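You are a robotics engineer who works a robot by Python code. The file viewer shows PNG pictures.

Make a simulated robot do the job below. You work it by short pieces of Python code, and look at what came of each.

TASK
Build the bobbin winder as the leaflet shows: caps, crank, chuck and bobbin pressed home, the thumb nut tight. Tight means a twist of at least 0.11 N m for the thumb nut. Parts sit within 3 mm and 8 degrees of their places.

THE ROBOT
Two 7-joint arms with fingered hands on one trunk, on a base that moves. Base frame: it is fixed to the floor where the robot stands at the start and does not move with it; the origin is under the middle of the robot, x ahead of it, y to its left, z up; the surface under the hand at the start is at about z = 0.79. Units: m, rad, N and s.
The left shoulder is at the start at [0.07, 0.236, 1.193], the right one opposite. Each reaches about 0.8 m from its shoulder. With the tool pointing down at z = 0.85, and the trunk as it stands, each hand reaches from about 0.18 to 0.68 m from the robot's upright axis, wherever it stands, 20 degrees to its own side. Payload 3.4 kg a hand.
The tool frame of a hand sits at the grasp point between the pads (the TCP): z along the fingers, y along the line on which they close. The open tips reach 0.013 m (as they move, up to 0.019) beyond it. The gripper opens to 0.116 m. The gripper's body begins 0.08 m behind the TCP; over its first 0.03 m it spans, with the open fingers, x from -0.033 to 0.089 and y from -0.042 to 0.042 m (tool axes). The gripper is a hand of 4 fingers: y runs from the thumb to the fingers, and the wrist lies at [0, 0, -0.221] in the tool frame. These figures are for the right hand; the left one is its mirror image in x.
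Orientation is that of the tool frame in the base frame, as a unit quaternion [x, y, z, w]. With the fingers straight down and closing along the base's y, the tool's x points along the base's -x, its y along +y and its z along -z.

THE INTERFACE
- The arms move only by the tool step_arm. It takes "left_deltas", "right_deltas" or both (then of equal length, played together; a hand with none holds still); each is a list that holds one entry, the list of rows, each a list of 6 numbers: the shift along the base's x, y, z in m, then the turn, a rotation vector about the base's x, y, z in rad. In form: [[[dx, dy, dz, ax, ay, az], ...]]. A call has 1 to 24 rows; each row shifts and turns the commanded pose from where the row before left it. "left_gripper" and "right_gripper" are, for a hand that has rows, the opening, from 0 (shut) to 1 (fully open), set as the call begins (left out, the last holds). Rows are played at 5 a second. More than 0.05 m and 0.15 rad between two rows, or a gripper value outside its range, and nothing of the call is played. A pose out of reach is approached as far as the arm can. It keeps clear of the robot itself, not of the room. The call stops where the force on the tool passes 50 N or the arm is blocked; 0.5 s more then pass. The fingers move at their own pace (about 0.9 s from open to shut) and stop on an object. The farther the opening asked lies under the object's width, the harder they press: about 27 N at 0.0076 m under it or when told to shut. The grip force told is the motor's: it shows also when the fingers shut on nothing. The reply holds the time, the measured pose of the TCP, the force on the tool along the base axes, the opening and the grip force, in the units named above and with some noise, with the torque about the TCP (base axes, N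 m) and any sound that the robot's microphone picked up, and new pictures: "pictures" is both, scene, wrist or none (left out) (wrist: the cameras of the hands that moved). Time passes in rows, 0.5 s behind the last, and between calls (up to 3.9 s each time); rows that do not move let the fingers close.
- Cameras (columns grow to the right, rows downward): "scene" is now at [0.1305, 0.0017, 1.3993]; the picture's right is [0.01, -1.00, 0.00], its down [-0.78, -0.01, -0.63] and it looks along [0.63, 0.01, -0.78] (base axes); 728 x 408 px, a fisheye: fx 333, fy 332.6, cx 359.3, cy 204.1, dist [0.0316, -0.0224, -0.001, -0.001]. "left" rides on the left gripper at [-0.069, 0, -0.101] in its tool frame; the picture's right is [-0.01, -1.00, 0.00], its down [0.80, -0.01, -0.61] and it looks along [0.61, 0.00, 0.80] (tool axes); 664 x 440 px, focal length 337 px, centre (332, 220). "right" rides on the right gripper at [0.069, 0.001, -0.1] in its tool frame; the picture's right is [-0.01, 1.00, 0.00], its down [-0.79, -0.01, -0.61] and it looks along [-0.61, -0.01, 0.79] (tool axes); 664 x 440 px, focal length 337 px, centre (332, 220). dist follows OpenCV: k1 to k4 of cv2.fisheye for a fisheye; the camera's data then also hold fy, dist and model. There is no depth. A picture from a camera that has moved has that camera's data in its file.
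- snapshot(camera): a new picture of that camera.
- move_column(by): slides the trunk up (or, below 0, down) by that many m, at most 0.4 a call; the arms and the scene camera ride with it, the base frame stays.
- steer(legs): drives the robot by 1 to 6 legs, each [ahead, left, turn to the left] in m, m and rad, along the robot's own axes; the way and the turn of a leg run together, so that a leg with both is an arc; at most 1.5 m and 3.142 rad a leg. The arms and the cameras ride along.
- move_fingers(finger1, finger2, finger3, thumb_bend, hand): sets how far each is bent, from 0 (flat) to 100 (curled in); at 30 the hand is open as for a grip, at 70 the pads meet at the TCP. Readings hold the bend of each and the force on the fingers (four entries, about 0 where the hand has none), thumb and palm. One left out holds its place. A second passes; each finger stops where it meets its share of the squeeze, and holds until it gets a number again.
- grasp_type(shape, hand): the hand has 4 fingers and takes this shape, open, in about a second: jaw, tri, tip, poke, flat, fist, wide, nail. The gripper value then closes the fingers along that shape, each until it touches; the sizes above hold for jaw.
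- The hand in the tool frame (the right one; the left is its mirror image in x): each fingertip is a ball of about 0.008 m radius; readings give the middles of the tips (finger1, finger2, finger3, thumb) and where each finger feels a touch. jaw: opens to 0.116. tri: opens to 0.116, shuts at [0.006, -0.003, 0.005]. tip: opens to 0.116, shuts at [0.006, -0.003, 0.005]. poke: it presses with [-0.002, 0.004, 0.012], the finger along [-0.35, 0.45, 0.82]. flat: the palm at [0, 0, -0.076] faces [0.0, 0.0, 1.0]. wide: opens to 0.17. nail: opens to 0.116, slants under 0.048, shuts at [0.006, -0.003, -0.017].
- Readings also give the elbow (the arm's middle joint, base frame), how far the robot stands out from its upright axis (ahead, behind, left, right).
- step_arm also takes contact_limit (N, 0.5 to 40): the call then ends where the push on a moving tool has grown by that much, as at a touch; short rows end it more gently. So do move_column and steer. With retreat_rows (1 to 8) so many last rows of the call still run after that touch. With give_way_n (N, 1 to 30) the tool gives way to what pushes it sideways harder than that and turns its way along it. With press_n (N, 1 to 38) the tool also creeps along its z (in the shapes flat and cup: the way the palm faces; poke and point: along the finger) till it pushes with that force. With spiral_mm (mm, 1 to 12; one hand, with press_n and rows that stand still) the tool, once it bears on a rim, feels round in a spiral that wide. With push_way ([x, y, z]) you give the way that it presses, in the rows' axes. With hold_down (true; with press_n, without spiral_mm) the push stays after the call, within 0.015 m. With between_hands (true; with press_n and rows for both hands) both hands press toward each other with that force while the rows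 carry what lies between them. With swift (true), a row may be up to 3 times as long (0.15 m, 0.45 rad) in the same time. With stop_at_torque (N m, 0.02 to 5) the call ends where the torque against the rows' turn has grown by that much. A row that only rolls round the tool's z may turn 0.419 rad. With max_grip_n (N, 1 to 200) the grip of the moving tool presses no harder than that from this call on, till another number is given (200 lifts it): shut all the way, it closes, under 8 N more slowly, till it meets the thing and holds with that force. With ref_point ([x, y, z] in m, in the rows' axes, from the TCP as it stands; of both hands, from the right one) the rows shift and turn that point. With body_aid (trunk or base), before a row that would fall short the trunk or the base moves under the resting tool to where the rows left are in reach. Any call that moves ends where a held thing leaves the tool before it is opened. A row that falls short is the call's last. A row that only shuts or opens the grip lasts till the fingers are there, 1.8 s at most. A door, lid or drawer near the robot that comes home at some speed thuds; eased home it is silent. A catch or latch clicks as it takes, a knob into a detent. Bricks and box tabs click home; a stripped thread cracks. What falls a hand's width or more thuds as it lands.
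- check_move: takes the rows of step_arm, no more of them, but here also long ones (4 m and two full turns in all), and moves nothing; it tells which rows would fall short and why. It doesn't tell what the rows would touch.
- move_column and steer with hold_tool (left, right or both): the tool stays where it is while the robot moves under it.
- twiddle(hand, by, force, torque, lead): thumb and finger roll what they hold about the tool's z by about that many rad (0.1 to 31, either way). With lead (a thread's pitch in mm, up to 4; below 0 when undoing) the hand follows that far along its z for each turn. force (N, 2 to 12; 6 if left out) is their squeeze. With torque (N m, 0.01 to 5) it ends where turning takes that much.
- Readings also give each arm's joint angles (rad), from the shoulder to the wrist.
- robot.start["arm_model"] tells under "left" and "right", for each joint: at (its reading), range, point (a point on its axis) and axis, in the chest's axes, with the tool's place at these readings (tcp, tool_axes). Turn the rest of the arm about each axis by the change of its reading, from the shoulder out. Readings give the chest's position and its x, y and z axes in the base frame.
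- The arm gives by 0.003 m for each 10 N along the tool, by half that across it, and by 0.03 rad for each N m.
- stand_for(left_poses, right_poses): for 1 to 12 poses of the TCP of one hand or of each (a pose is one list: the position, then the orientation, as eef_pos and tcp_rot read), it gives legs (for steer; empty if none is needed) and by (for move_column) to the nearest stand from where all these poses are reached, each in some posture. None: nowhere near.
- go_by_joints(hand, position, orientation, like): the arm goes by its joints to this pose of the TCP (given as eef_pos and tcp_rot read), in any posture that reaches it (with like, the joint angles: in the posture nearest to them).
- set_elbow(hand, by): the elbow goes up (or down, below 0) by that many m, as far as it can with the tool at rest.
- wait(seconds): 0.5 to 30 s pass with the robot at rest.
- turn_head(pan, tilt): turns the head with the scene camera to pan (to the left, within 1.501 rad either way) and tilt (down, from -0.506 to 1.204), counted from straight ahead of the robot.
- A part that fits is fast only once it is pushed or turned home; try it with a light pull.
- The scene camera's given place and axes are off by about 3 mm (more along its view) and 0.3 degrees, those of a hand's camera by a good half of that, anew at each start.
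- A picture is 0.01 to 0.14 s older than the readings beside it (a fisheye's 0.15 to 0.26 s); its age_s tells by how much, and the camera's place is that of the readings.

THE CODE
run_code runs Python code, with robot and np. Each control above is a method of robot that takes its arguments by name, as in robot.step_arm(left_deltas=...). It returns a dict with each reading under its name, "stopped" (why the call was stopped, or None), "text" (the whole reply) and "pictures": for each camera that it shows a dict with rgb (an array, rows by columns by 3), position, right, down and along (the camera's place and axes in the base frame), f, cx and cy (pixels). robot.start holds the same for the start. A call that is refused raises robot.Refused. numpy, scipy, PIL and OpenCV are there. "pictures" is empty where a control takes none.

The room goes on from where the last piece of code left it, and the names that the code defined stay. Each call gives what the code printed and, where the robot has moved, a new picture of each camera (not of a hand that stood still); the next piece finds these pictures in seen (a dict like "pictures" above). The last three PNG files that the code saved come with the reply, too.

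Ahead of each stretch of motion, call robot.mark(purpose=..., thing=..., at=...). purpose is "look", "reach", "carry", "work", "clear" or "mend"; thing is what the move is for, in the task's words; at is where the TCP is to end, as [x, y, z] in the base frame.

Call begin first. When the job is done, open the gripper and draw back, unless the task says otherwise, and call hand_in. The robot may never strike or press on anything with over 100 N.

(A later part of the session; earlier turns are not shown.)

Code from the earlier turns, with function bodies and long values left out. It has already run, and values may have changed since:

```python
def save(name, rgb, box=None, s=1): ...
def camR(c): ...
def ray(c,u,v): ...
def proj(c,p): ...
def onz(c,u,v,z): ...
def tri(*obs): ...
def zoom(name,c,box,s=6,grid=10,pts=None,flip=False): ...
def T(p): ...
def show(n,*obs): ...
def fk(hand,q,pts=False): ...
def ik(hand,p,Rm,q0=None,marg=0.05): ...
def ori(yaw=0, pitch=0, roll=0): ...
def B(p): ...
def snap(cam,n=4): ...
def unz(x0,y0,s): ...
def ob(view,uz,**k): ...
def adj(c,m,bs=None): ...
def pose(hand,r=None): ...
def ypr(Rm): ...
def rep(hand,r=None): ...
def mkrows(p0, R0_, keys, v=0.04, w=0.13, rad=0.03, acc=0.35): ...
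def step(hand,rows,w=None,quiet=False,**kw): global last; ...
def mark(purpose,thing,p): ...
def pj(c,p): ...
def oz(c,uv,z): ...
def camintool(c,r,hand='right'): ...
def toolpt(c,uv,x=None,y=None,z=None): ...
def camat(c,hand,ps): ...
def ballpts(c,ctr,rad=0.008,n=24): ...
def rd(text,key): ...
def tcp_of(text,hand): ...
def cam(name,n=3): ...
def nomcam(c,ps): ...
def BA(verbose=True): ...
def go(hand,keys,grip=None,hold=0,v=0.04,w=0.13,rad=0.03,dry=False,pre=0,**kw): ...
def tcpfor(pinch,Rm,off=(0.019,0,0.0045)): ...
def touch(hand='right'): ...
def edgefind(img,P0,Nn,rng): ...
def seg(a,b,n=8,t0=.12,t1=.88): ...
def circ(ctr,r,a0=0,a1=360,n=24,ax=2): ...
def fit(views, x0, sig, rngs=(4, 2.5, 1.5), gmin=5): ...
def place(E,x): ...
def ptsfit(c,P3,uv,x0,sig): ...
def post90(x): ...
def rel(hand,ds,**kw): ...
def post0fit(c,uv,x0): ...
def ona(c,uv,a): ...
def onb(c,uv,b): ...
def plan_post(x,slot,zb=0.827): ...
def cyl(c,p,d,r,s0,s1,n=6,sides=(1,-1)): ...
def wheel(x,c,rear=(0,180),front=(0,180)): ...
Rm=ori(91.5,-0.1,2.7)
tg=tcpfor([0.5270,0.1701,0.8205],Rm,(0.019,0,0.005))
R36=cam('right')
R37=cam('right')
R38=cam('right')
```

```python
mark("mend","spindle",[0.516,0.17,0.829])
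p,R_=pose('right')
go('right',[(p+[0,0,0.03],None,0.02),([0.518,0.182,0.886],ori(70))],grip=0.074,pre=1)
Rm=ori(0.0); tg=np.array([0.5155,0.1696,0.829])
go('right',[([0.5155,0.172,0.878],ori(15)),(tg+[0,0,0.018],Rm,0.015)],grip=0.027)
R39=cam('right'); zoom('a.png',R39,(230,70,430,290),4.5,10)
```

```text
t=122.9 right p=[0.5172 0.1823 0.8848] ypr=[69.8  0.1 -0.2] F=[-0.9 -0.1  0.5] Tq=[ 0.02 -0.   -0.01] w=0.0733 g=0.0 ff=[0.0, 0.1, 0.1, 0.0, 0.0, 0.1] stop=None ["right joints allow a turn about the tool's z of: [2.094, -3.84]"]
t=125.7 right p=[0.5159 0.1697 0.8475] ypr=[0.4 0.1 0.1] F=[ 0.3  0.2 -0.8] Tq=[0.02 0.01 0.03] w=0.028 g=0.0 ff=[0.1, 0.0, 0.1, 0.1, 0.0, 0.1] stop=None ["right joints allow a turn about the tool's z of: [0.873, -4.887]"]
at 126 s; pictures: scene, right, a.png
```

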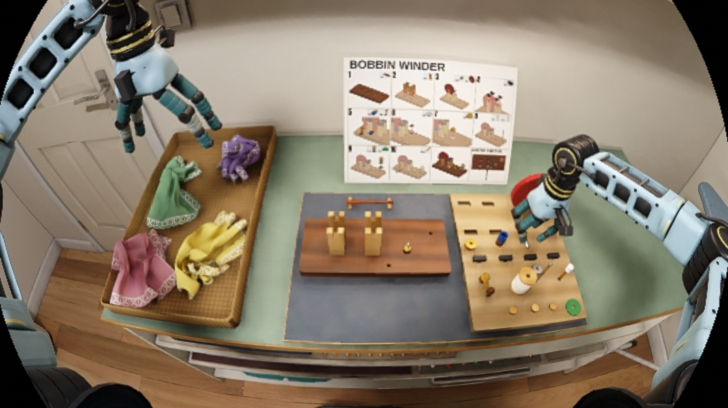

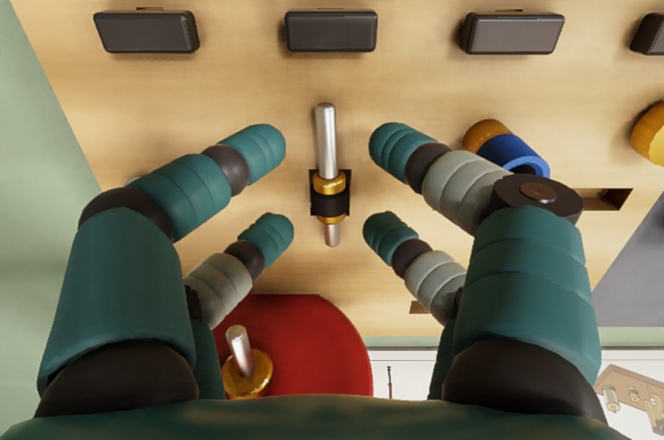

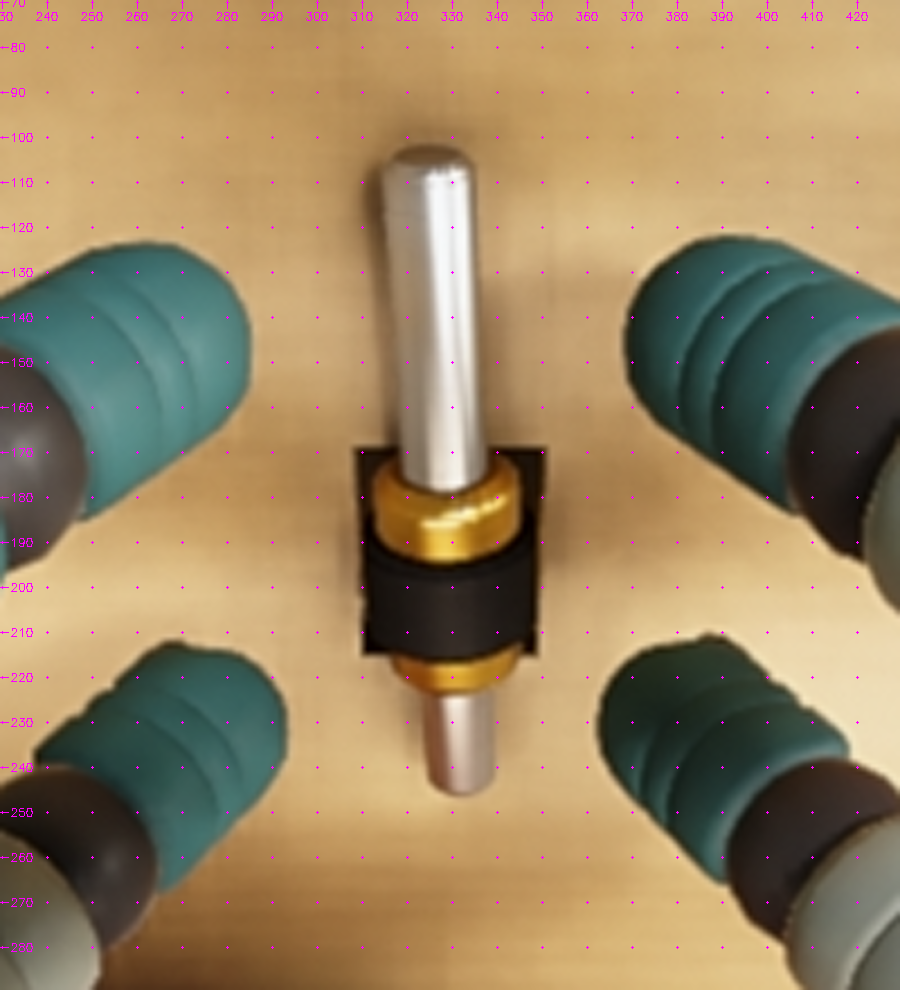

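```python
uz=unz(230,70,4.5)
pk=np.array([oz(R39,uz(*xy),.815) for xy in [(353,447),(548,445),(537,656),(362,657)]]); print(pk,pk.mean(0))
ro=np.array([oz(R39,uz(*xy),.8188) for xy in [(365,545),(538,545),(368,640),(535,640)]]); print(ro,ro.mean(0))
print(oz(R39,uz(429,170),.8188),oz(R39,uz(461,778),.8188))
rc=ro.mean(0); Rm=ori(0.8,-2.0,0); tg=tcpfor([rc[0]-0.001,rc[1],0.8225],Rm,(-0.019,0,0.0047)); print(tg)
go('right',[(tg+[0,0,.009],Rm),(tg,Rm,0.004)],v=0.01,hold=1,max_grip_n=8); touch()
last=robot.move_fingers(finger2=70,finger3=70,hand='right'); rep('right'); touch(); print(last['right_bend'])
R40=cam('right'); zoom('a.png',R40,(230,90,430,300),4.5,10)
```

```text
[[0.5212 0.1608 0.815 ]
 [0.5212 0.18   0.815 ]
 [0.5469 0.1795 0.815 ]
 [0.5469 0.1606 0.815 ]] [0.534  0.1702 0.815 ]
[[0.5302 0.1618 0.8188]
 [0.5303 0.179  0.8188]
 [0.5419 0.1616 0.8188]
 [0.542  0.179  0.8188]] [0.5361 0.1704 0.8188]
[0.4927 0.1689 0.8188] [0.5611 0.1712 0.8188]
[0.5163 0.1701 0.8279]
t=127.3 right p=[0.5159 0.1712 0.8293] ypr=[ 0.4 -1.9  0.1] F=[ 0.2 -0.2  4.2] Tq=[-0.   -0.1   0.03] w=0.0284 g=0.0 ff=[0.0, 1.8, 2.6, 0.0, 0.0, 0.1] stop=None ["right joints allow a turn about the tool's z of: [1.047, -4.887]"]
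[[0.019, 0.022, 0.005], [-0.0191, 0.021, 0.004], [-0.0194, -0.0217, 0.0039], [0.0192, -0.0211, 0.0055]] ['right_touch: [-, [-0.0222, 0.0235, 0.0139], [-0.0234, -0.0238, 0.0129], -]']
t=128.1 right p=[0.5168 0.1716 0.8307] ypr=[ 0.4 -1.8  0.1] F=[-0.  -0.2  6.4] Tq=[ 0.06 -0.14  0.02] w=0.0282 g=3.3 ff=[0.0, 2.7, 3.6, 0.1, 0.1, 0.0] stop=None []
[[0.019, 0.022, 0.005], [-0.0192, 0.0204, 0.0044], [-0.0197, -0.0227, 0.0052], [0.0192, -0.0211, 0.0055]] ['right_touch: [-, [-0.0227, 0.0231, 0.0147], [-0.023, -0.0239, 0.0143], -]']
[61.0, 61.0, 60.0, 61.0]
at 128 s; pictures: scene, right, a.png
```

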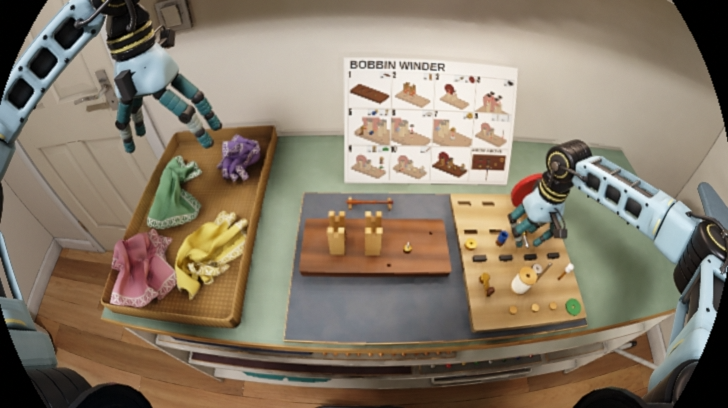

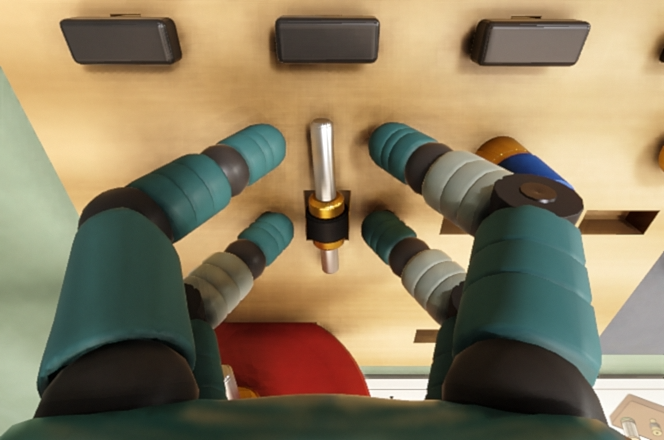

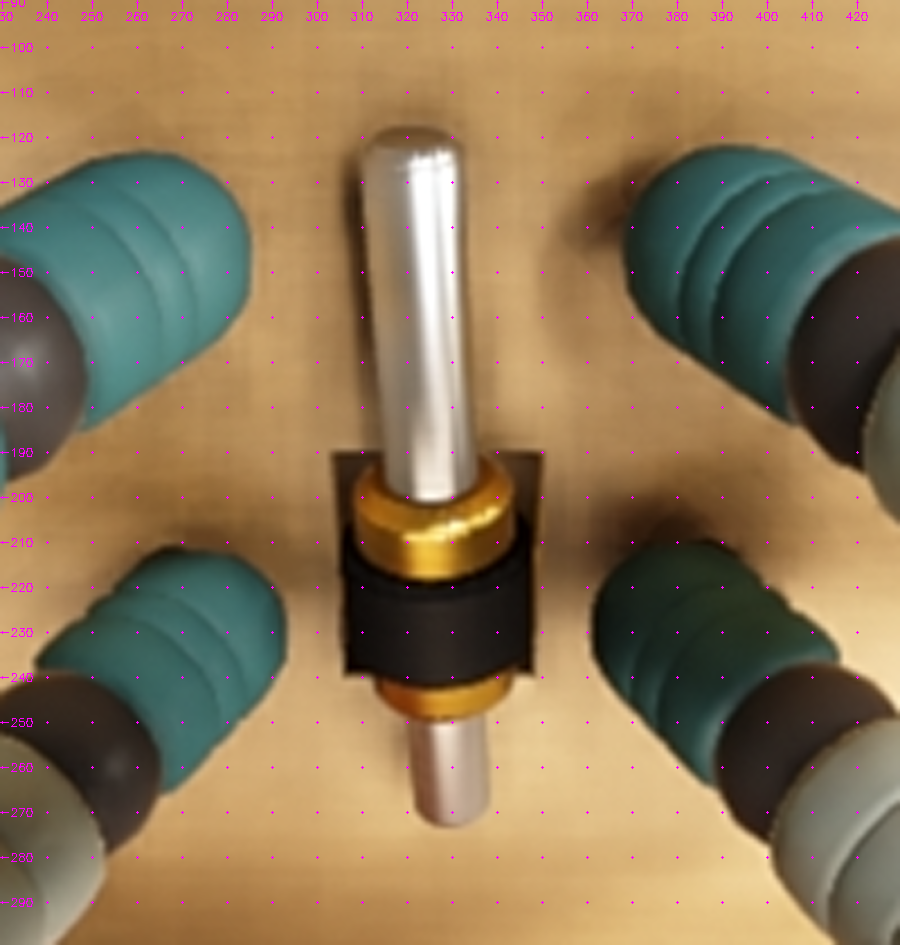

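```python
rel('right',[[0,-0.0008,0.0018]]+[[0,0,0]]*5); touch(); print(last['right_bend'])
R40=cam('right'); zoom('a.png',R40,(230,90,430,300),4.5,10)
```

```text
t=129.4 right p=[0.5161 0.169  0.8297] ypr=[ 0.4 -2.   0.2] F=[ 0.3 -0.1  3.9] Tq=[-0.04 -0.07  0.03] w=0.0282 g=1.4 ff=[0.0, 1.6, 2.0, 0.0, 0.1, 0.0] stop=None ["right joints allow a turn about the tool's z of: [1.047, -4.887]"]
[[0.019, 0.022, 0.005], [-0.0189, 0.0203, 0.0061], [-0.019, -0.0204, 0.006], [0.0192, -0.0211, 0.0055]] ['right_touch: [-, [-0.0229, 0.0217, 0.0157], [-0.0231, -0.0235, 0.0151], -]']
[61.0, 62.0, 61.0, 61.0]
at 129 s; pictures: scene, a.png
```

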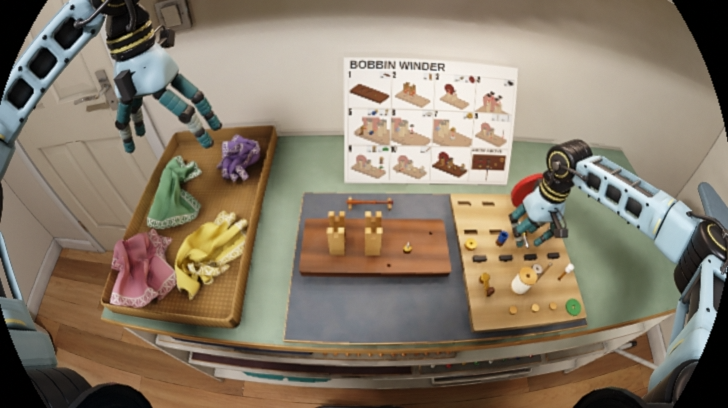

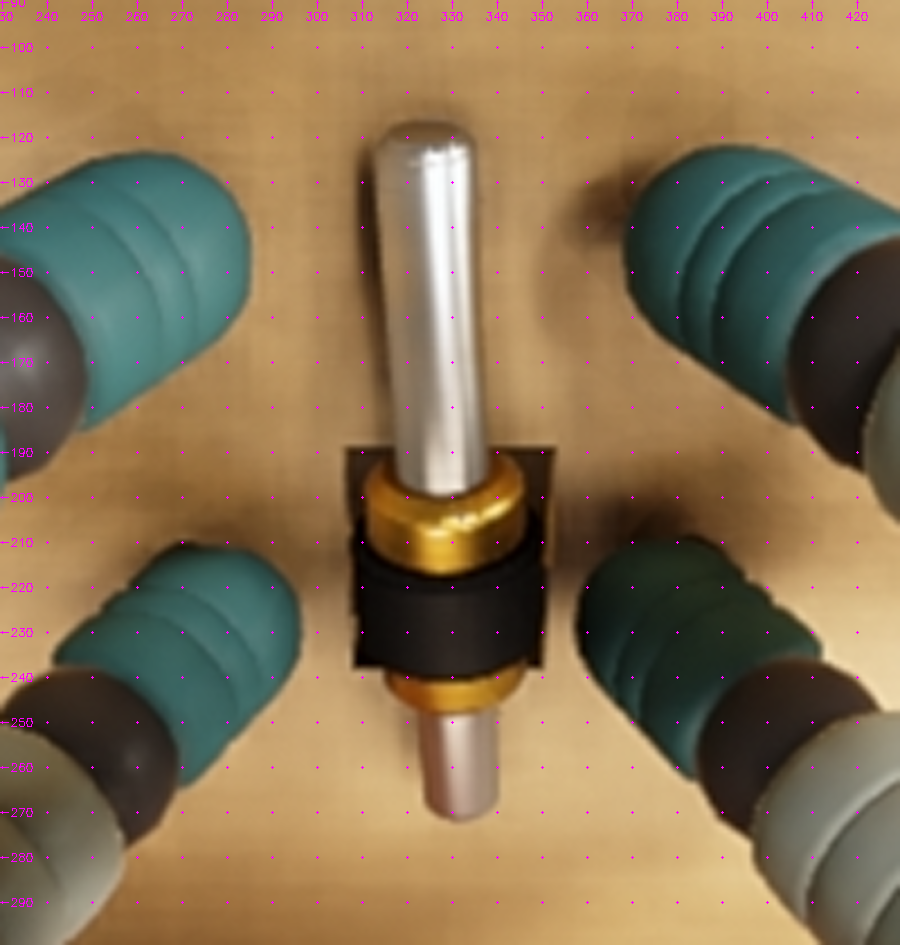

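```python
last=robot.move_fingers(finger2=66,finger3=66,hand='right')
rel('right',[[0,0.0004,0.002],[0,0,0.0015],[0,0,0],[0,0,0],[0,0,0]],max_grip_n=16); touch(); print(last['right_bend'])
R41=cam('right'); zoom('a.png',R41,(230,90,430,300),4.5,10)
```

```text
t=131.3 right p=[0.5177 0.1702 0.833 ] ypr=[ 0.4 -2.   0.2] F=[ 0.1 -0.3  0.3] Tq=[0.02 0.01 0.01] w=0.0282 g=0.1 ff=[0.0, 0.0, 0.1, 0.0, 0.0, 0.0] stop=stopped in row 3 (right hand): the held thing left the tool; the commanded pose is now the measured one ["right joints allow a turn about the tool's z of: [1.047, -4.887]", 'stopped in row 3 (right hand): the held thing left the tool; the commanded pose is now the measured one']
[[0.019, 0.022, 0.005], [-0.0191, 0.0173, 0.0058], [-0.0193, -0.0135, 0.0052], [0.0192, -0.0211, 0.0055]] []
[61.0, 63.0, 66.0, 61.0]
at 131 s; pictures: scene, a.png
```

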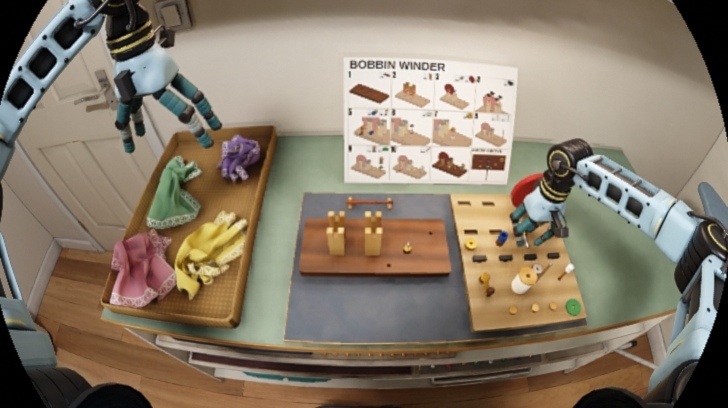

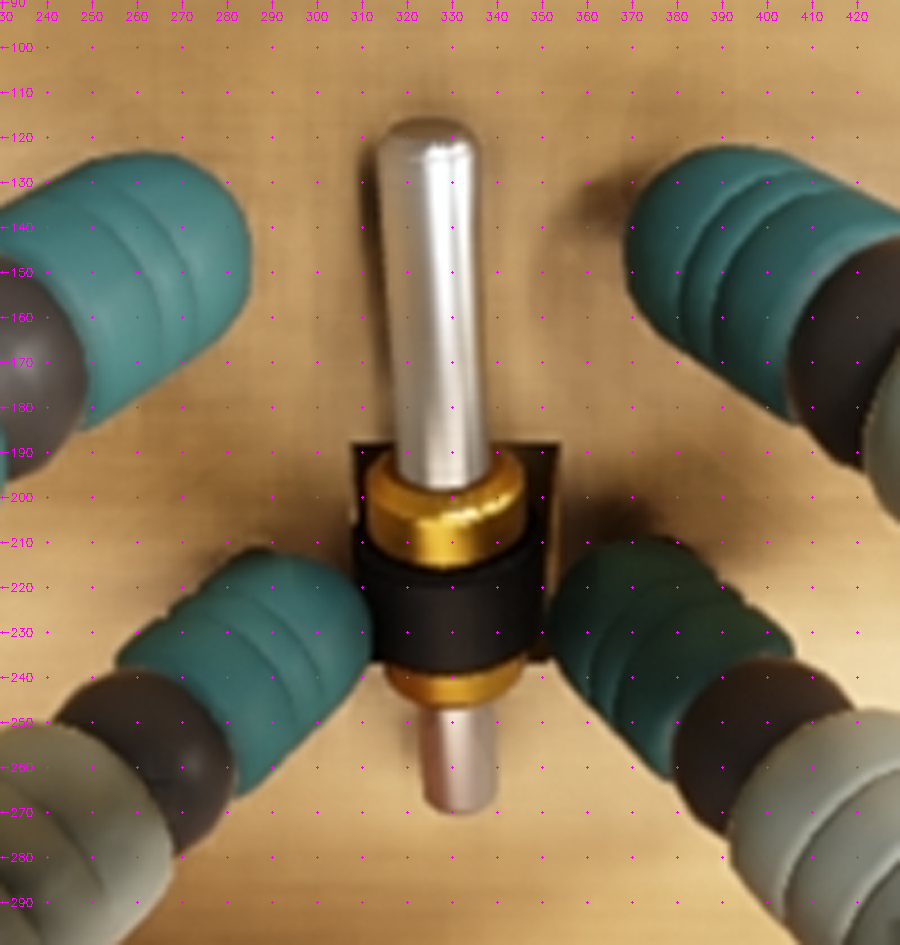

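```python
last=robot.move_fingers(finger2=66,hand='right'); touch()
rel('right',[[-0.001,0.0003,-0.002],[0,0,-0.0015],[0,0,-0.001],[0,0,0]]); touch(); print(last['right_bend'])
R41=cam('right'); zoom('a.png',R41,(230,90,430,300),4.5,10)
```

```text
[[0.019, 0.022, 0.005], [-0.0189, 0.0117, 0.0043], [-0.0193, -0.0135, 0.0052], [0.0192, -0.0211, 0.0055]] ['right_touch: [-, [-0.0185, 0.0068, 0.0076], [-0.0191, -0.0079, 0.0075], -]']
t=133.8 right p=[0.5158 0.1691 0.8292] ypr=[ 0.3 -2.   0.2] F=[ 0.6 -1.5  4.2] Tq=[-0.01 -0.09 -0.01] w=0.0282 g=2.6 ff=[0.0, 2.3, 4.4, 0.0, 0.0, 0.0] stop=None ["right joints allow a turn about the tool's z of: [1.047, -4.887]"]
[[0.019, 0.022, 0.005], [-0.0181, 0.0158, 0.0044], [-0.0193, -0.0123, 0.004], [0.0192, -0.0211, 0.0055]] ['right_touch: [-, [-0.0192, 0.01, 0.0064], [-0.0193, -0.008, 0.0065], -]']
[61.0, 65.0, 67.0, 61.0]
at 134 s; pictures: scene, a.png
```

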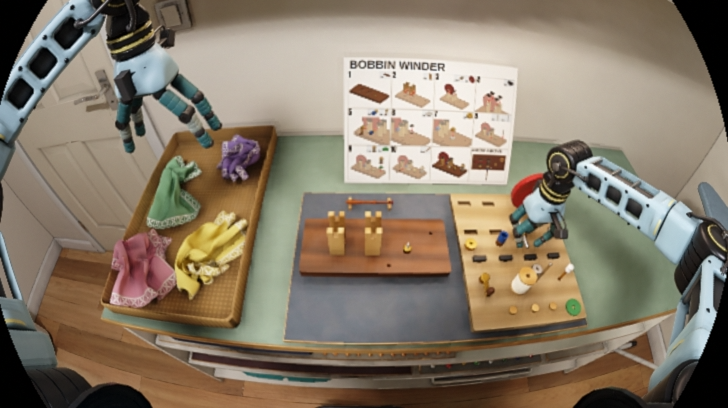

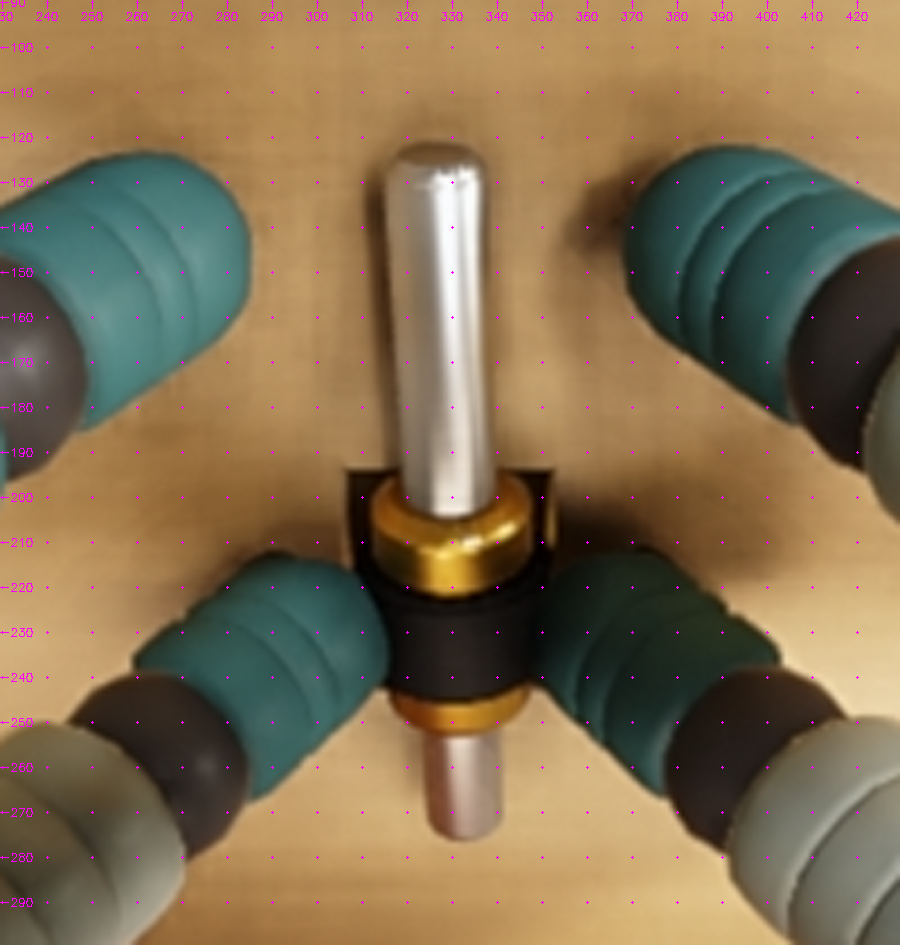

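```python
rel('right',[[0,0.0006,-0.0012],[0,0,0]]); touch()
rel('right',[[0,0,0.003],[0,0,0.003],[0,0,0]]); touch()
R42=cam('right'); zoom('a.png',R42,(230,90,430,300),4.5,10)
```

```text
t=135.0 right p=[0.5153 0.1699 0.831 ] ypr=[ 0.4 -1.7  0.2] F=[0.8 0.6 2.5] Tq=[ 0.05 -0.07  0.  ] w=0.0282 g=4.0 ff=[0.1, 4.4, 2.2, 0.0, 0.0, 0.1] stop=stopped in row 2 (right hand): the held thing left the tool; the commanded pose is now the measured one ["right joints allow a turn about the tool's z of: [1.047, -4.887]", 'stopped in row 2 (right hand): the held thing left the tool; the commanded pose is now the measured one']
[[0.019, 0.022, 0.005], [-0.0189, 0.0137, 0.0062], [-0.0188, -0.0123, 0.0049], [0.0192, -0.0211, 0.0055]] ['right_touch: [-, [-0.0202, 0.0105, 0.01], [-0.0183, -0.0077, 0.0069], -]']
t=135.8 right p=[0.5159 0.1694 0.8354] ypr=[ 0.4 -1.8  0.2] F=[0.1 0.8 0.1] Tq=[ 0.01  0.01 -0.01] w=0.0282 g=0.1 ff=[0.1, 0.1, 0.4, 0.1, 0.1, 0.1] stop=None ["right joints allow a turn about the tool's z of: [1.047, -4.887]"]
[[0.019, 0.022, 0.005], [-0.0186, 0.0119, 0.0045], [-0.0186, -0.0107, 0.0041], [0.0192, -0.0211, 0.0055]] []
at 136 s; pictures: scene, right, a.png
```

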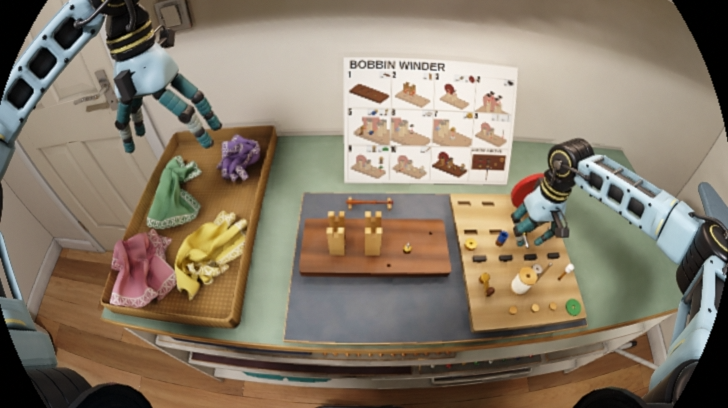

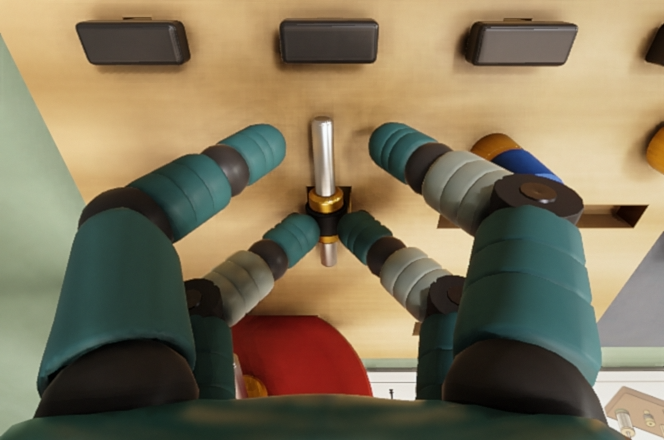

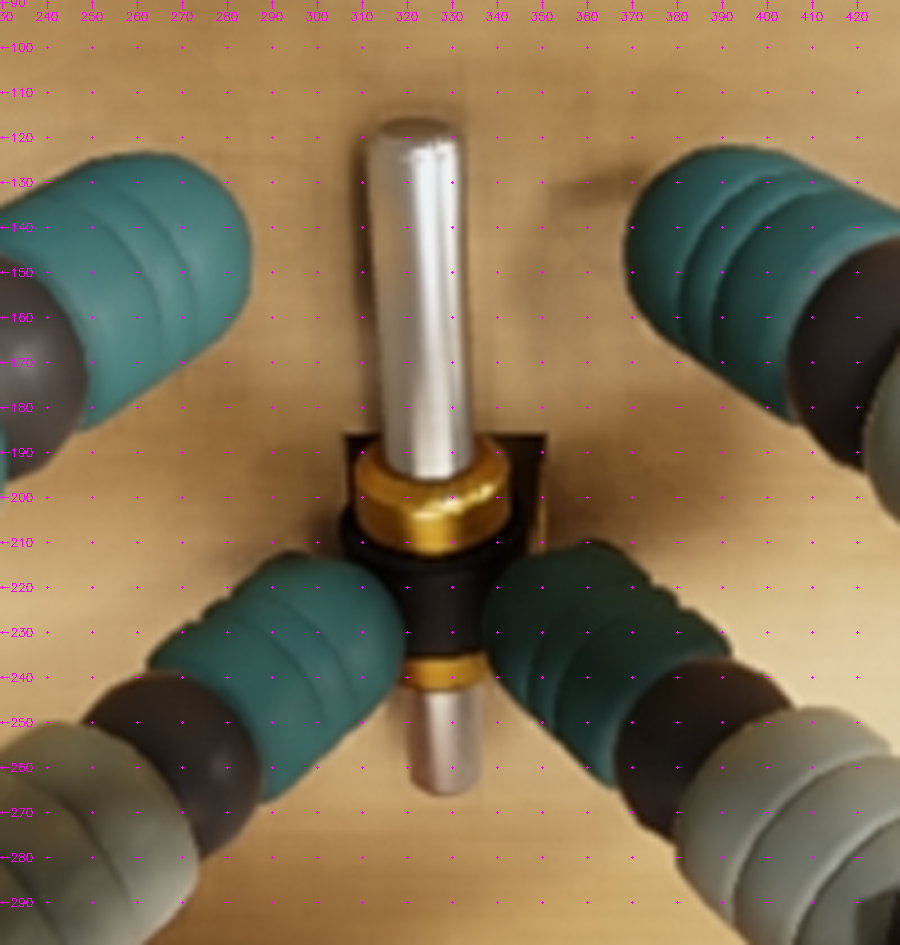

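```python
uz=unz(230,90,4.5)
pk=np.array([oz(R42,uz(*xy),.815) for xy in [(343,434),(547,433)]]); print(pk); b0=pk[:,1].mean()
YA=0.0177
def Apose(xA,zA): return np.array([0.5165,b0-(xA+YA),0.8303+zA-0.0093])
Rm=ori(0.0,-2.0,0)
mark("mend","spindle",Apose(-0.001,0.012))
go('right',[(Apose(-0.017,0.0096),Rm)],v=0.004,grip=0.020,pre=2,hold=1); touch()
R43=cam('right'); zoom('a.png',R43,(230,90,430,300),4.5,10)
```

```text
[[0.5218 0.1602 0.815 ]
 [0.5219 0.179  0.815 ]]
t=137.4 right p=[0.5162 0.1699 0.8306] ypr=[-0.1 -1.9  0.3] F=[-0.7 -0.5  0. ] Tq=[-0.03  0.02  0.  ] w=0.0217 g=0.0 ff=[0.1, 0.0, 0.0, 0.1, 0.0, 0.0] stop=None ["right joints allow a turn about the tool's z of: [1.047, -4.887]"]
[[0.0194, 0.018, 0.004], [-0.0192, 0.0182, 0.0049], [-0.0188, -0.0178, 0.0047], [0.0188, -0.018, 0.0051]] []
at 137 s; pictures: scene, right, a.png
```

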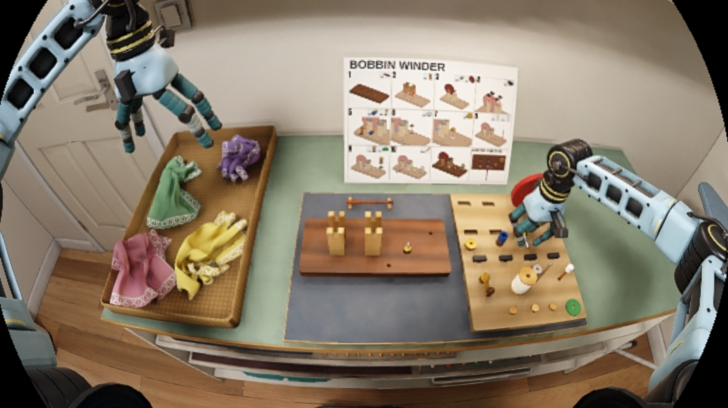

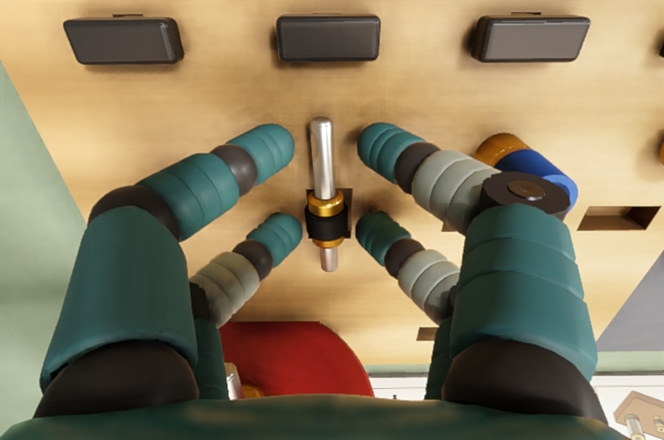

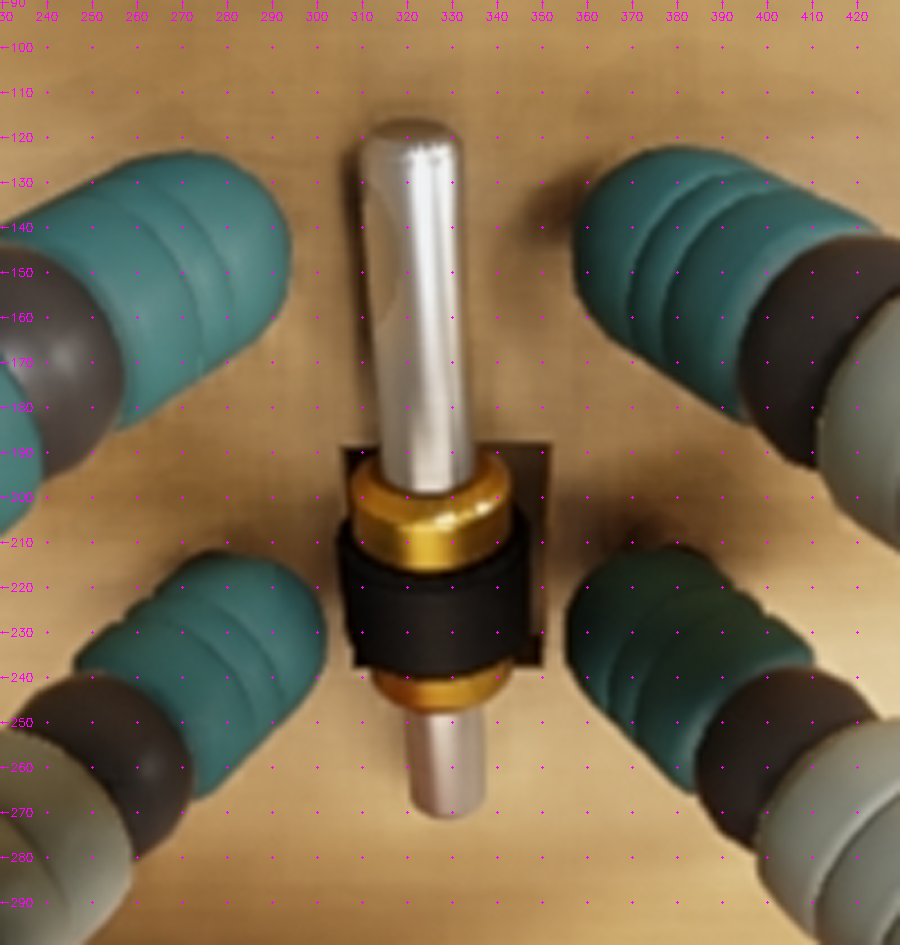

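```python
rel('right',[[0,-0.002,0],[0,-0.002,0],[0,-0.001,0],[0,0,0]]); touch()
path=np.array([[0,0],[0.0007,0.0013],[0.0014,0.0026],[0.0022,0.0038],[0.0031,0.0051],[0.0041,0.0062],[0.0052,0.0073]])
rel('right',[[0,-d[0],d[1]] for d in np.diff(path,axis=0)]+[[0,0,0]]); touch()
R44=cam('right'); zoom('a.png',R44,(230,90,430,300),4.5,10)
```

```text
t=138.6 right p=[0.5168 0.1642 0.8321] ypr=[-0.1 -1.9  0.3] F=[-0.4 -0.2 -0.3] Tq=[ 0.01  0.02 -0.02] w=0.0217 g=0.1 ff=[0.0, 0.3, 0.0, 0.1, 0.1, 0.0] stop=None ["right joints allow a turn about the tool's z of: [1.047, -4.887]"]
[[0.0194, 0.018, 0.004], [-0.0191, 0.0189, 0.0049], [-0.0188, -0.0178, 0.0047], [0.0188, -0.018, 0.0051]] []
t=140.2 right p=[0.5154 0.1588 0.8379] ypr=[-0.1 -1.9  0.3] F=[-0.1  0.9  0.2] Tq=[-0.03 -0.01 -0.02] w=0.0212 g=0.1 ff=[0.1, 0.0, 0.1, 0.0, 0.0, 0.0] stop=None ["right joints allow a turn about the tool's z of: [1.047, -4.887]"]
[[0.0194, 0.018, 0.004], [-0.0194, 0.0174, 0.0045], [-0.0188, -0.0178, 0.0047], [0.0188, -0.018, 0.0051]] []
at 140 s; pictures: scene, right, a.png
```

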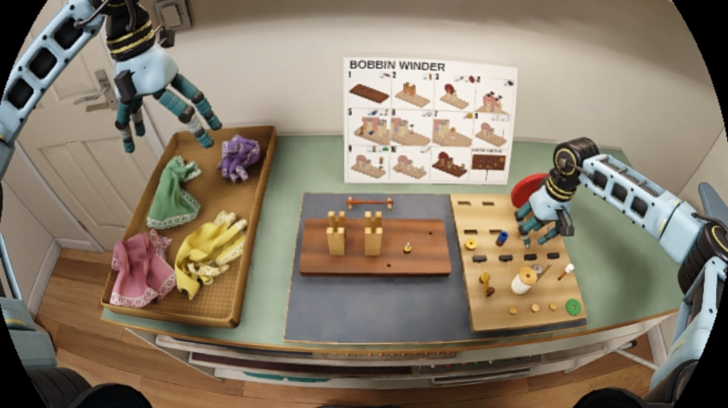

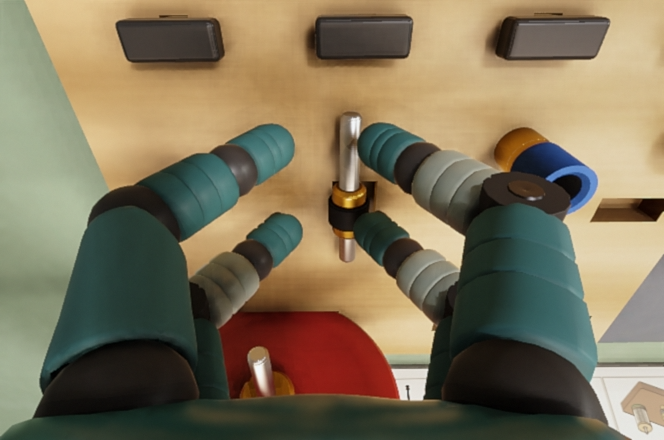

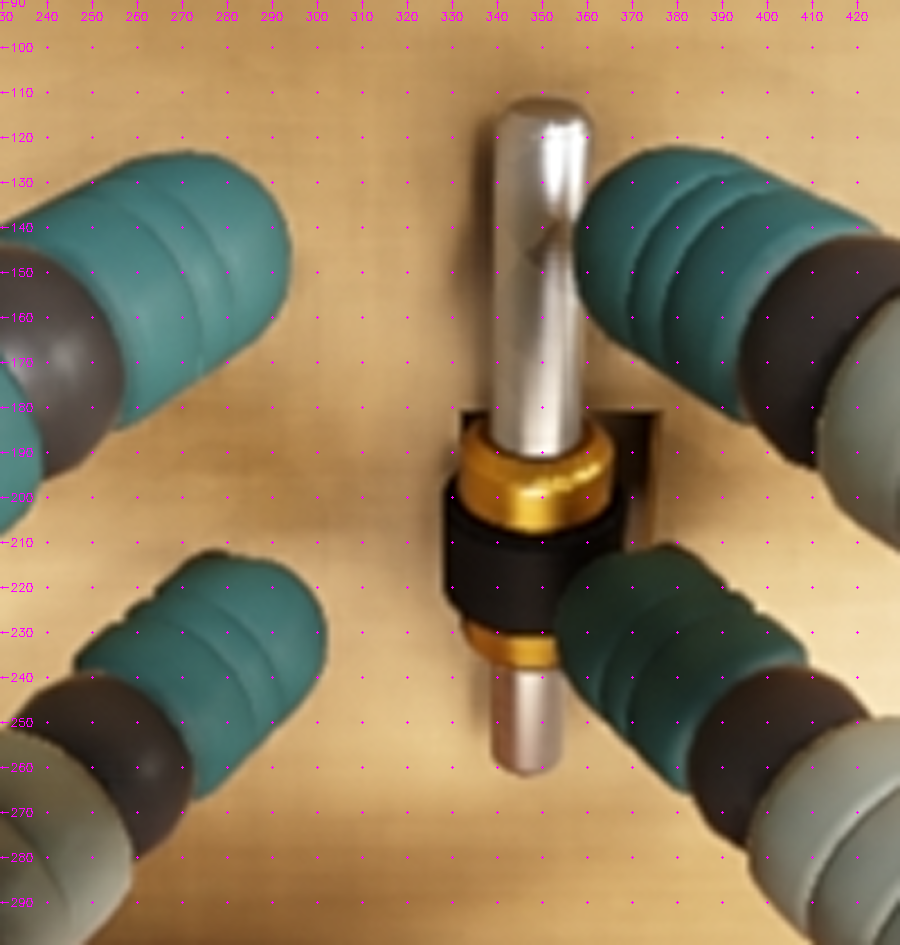

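```python
Rm=ori(0.0,-2.0,0)
go('right',[([0.5162,0.1640,0.8352],Rm),([0.5162,0.1660,0.8300],Rm)],v=0.004,hold=1); touch()
pw=B([0,-np.cos(np.radians(15)),-np.sin(np.radians(15))])
step('right',np.zeros((5,6)),press_n=4,push_way=pw.tolist()); touch()
R45=cam('right'); zoom('a.png',R45,(230,90,430,300),4.5,10)
```

```text
t=141.8 right p=[0.5157 0.1672 0.8306] ypr=[-0.1 -1.9 -0.3] F=[ 1.  -0.1  0.1] Tq=[-0.01  0.03  0.02] w=0.0212 g=0.0 ff=[0.0, 0.0, 0.1, 0.1, 0.0, 0.0] stop=None ["right joints allow a turn about the tool's z of: [1.047, -4.887]"]
[[0.0194, 0.018, 0.004], [-0.0194, 0.0174, 0.0045], [-0.0188, -0.0178, 0.0047], [0.0188, -0.018, 0.0051]] []
t=143.0 right p=[0.5162 0.1639 0.8304] ypr=[ 0.  -1.8 -0.3] F=[-0.1  0.5  1.8] Tq=[ 0.05 -0.03  0.05] w=0.0216 g=0.1 ff=[0.1, 2.5, 0.0, 0.0, 0.0, 0.0] stop=None ["right joints allow a turn about the tool's z of: [1.047, -4.887]"]
[[0.0194, 0.018, 0.004], [-0.0186, 0.0195, 0.0052], [-0.0188, -0.0178, 0.0047], [0.0188, -0.018, 0.0051]] ['right_touch: [-, [-0.0209, 0.0176, 0.0112], -, -]']
at 143 s; pictures: scene, right, a.png
```

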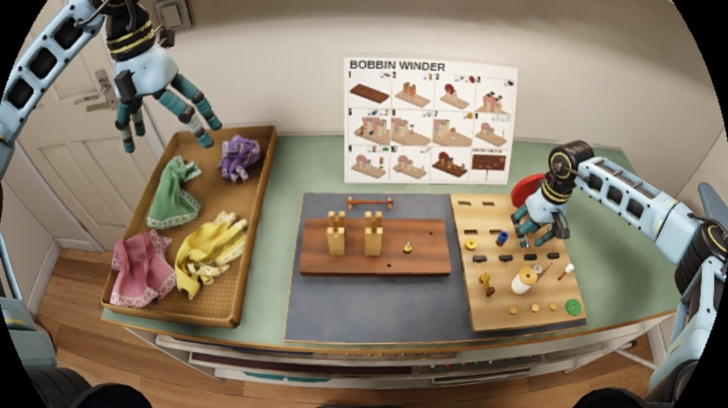

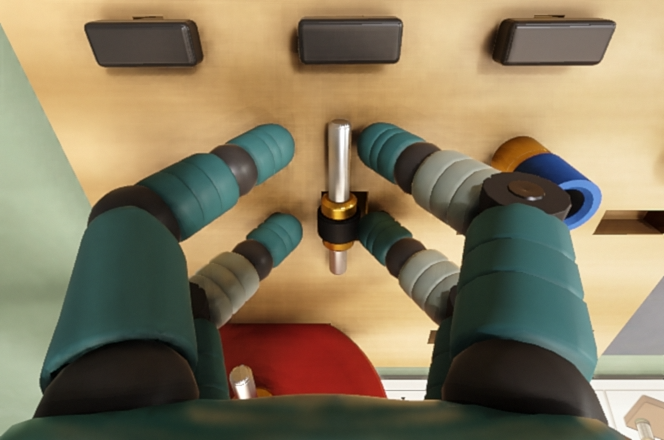

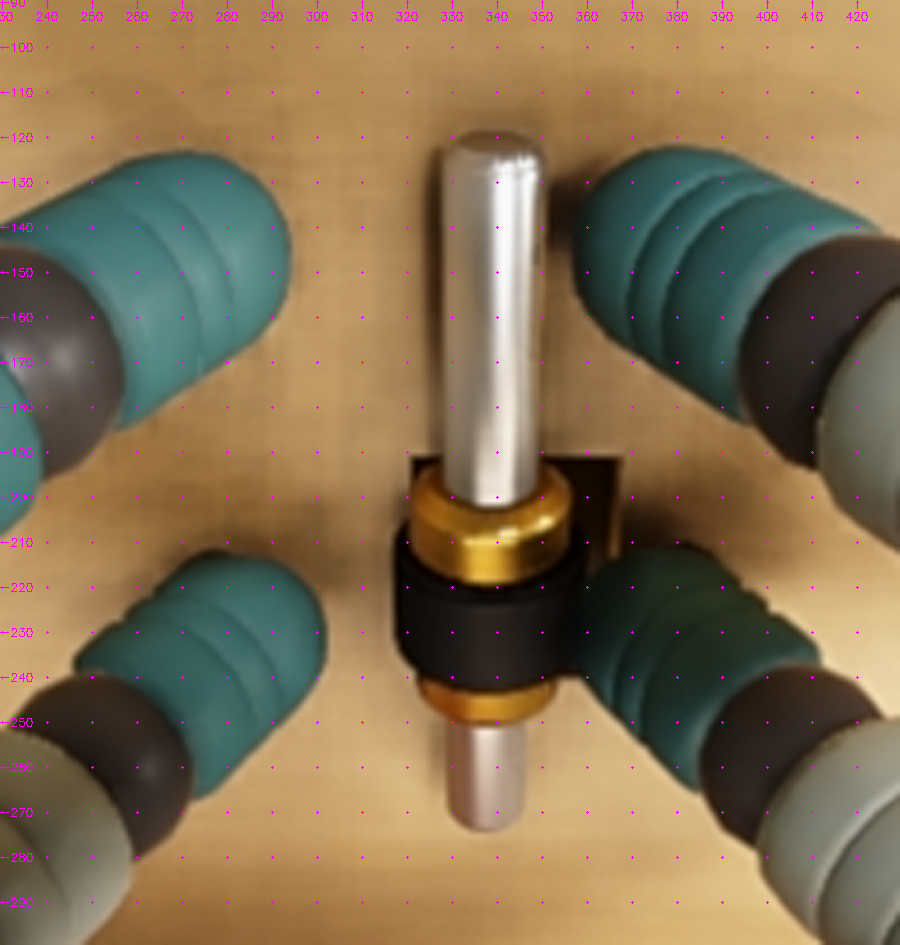

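```python
rel('right',[[0,-0.001,0.0003],[0,-0.001,0.0002],[0,-0.001,0],[0,0,0],[0,0,0]]); touch()
R46=cam('right'); zoom('a.png',R46,(230,90,430,300),4.5,10)
```

```text
t=144.4 right p=[0.5166 0.1619 0.8307] ypr=[ 0.  -1.8 -0.1] F=[-0.1  3.9  2.4] Tq=[ 0.08 -0.03  0.08] w=0.0215 g=0.1 ff=[0.0, 4.4, 0.0, 0.0, 0.0, 0.1] stop=None ["right joints allow a turn about the tool's z of: [1.047, -4.887]"]
[[0.0194, 0.018, 0.004], [-0.0187, 0.0199, 0.0044], [-0.0188, -0.0178, 0.0047], [0.0188, -0.018, 0.0051]] ['right_touch: [-, [-0.0187, 0.0162, 0.0087], -, -]']
at 144 s; pictures: scene, a.png
```

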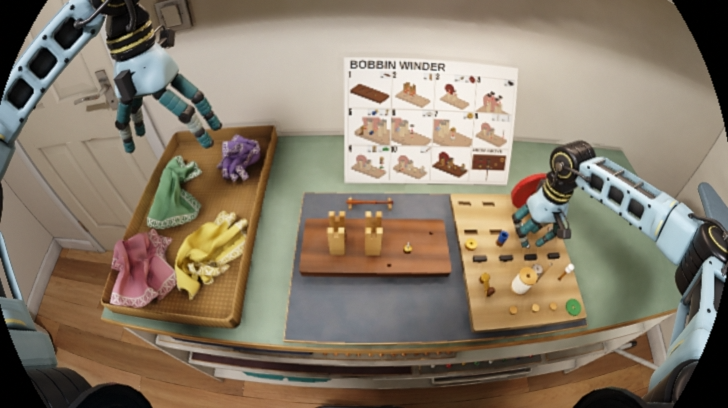

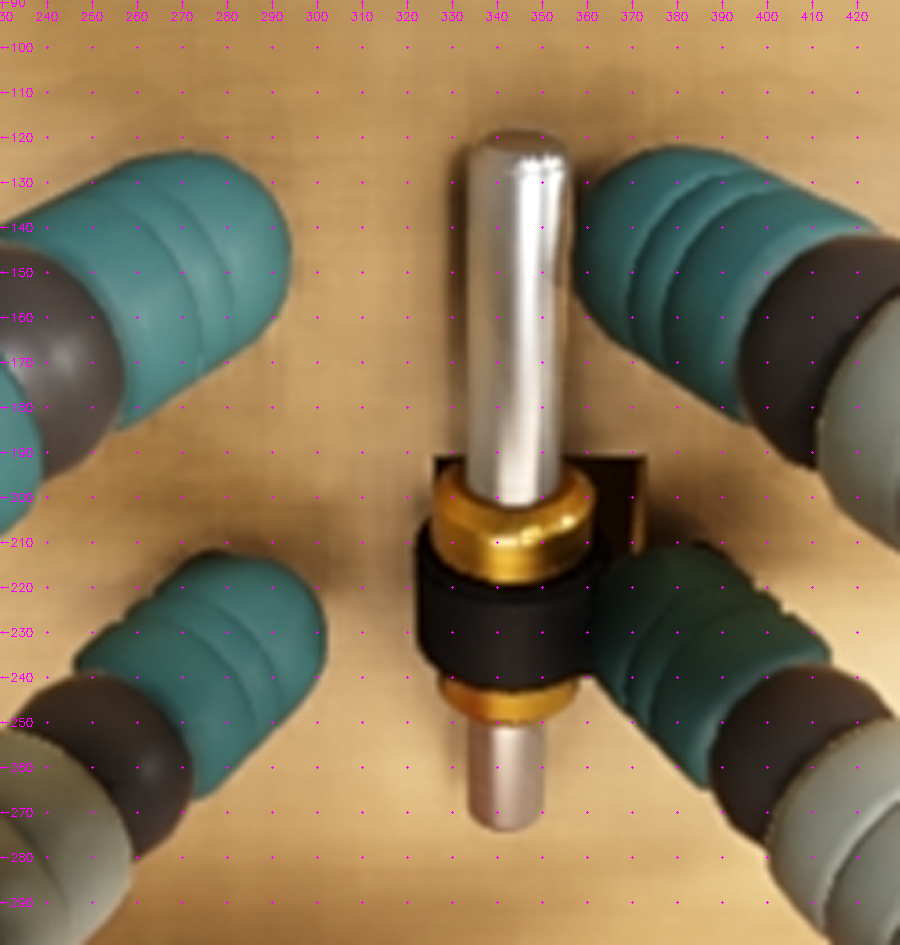

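```python
path=np.array([[0,0],[0.0008,0.0013],[0.0016,0.0026],[0.0025,0.0038],[0.0035,0.0051],[0.0046,0.0062]])
rel('right',[[0,-d[0],d[1]] for d in np.diff(path,axis=0)]+[[0,0,0]]*2); touch()
R47=cam('right'); zoom('a.png',R47,(230,90,430,300),4.5,10)
```

```text
t=146.4 right p=[0.5172 0.1557 0.838 ] ypr=[-0.1 -1.7 -0.1] F=[-0.   3.4  4.3] Tq=[ 0.06 -0.08  0.06] w=0.0211 g=0.0 ff=[0.1, 5.2, 0.0, 0.0, 0.0, 0.0] stop=None ["right joints allow a turn about the tool's z of: [1.047, -4.887]"]
[[0.0194, 0.018, 0.004], [-0.0189, 0.016, 0.0039], [-0.0188, -0.0178, 0.0047], [0.0188, -0.018, 0.0051]] ['right_touch: [-, [-0.0186, 0.0124, 0.0079], -, -]']
at 147 s; pictures: scene, right, a.png
```

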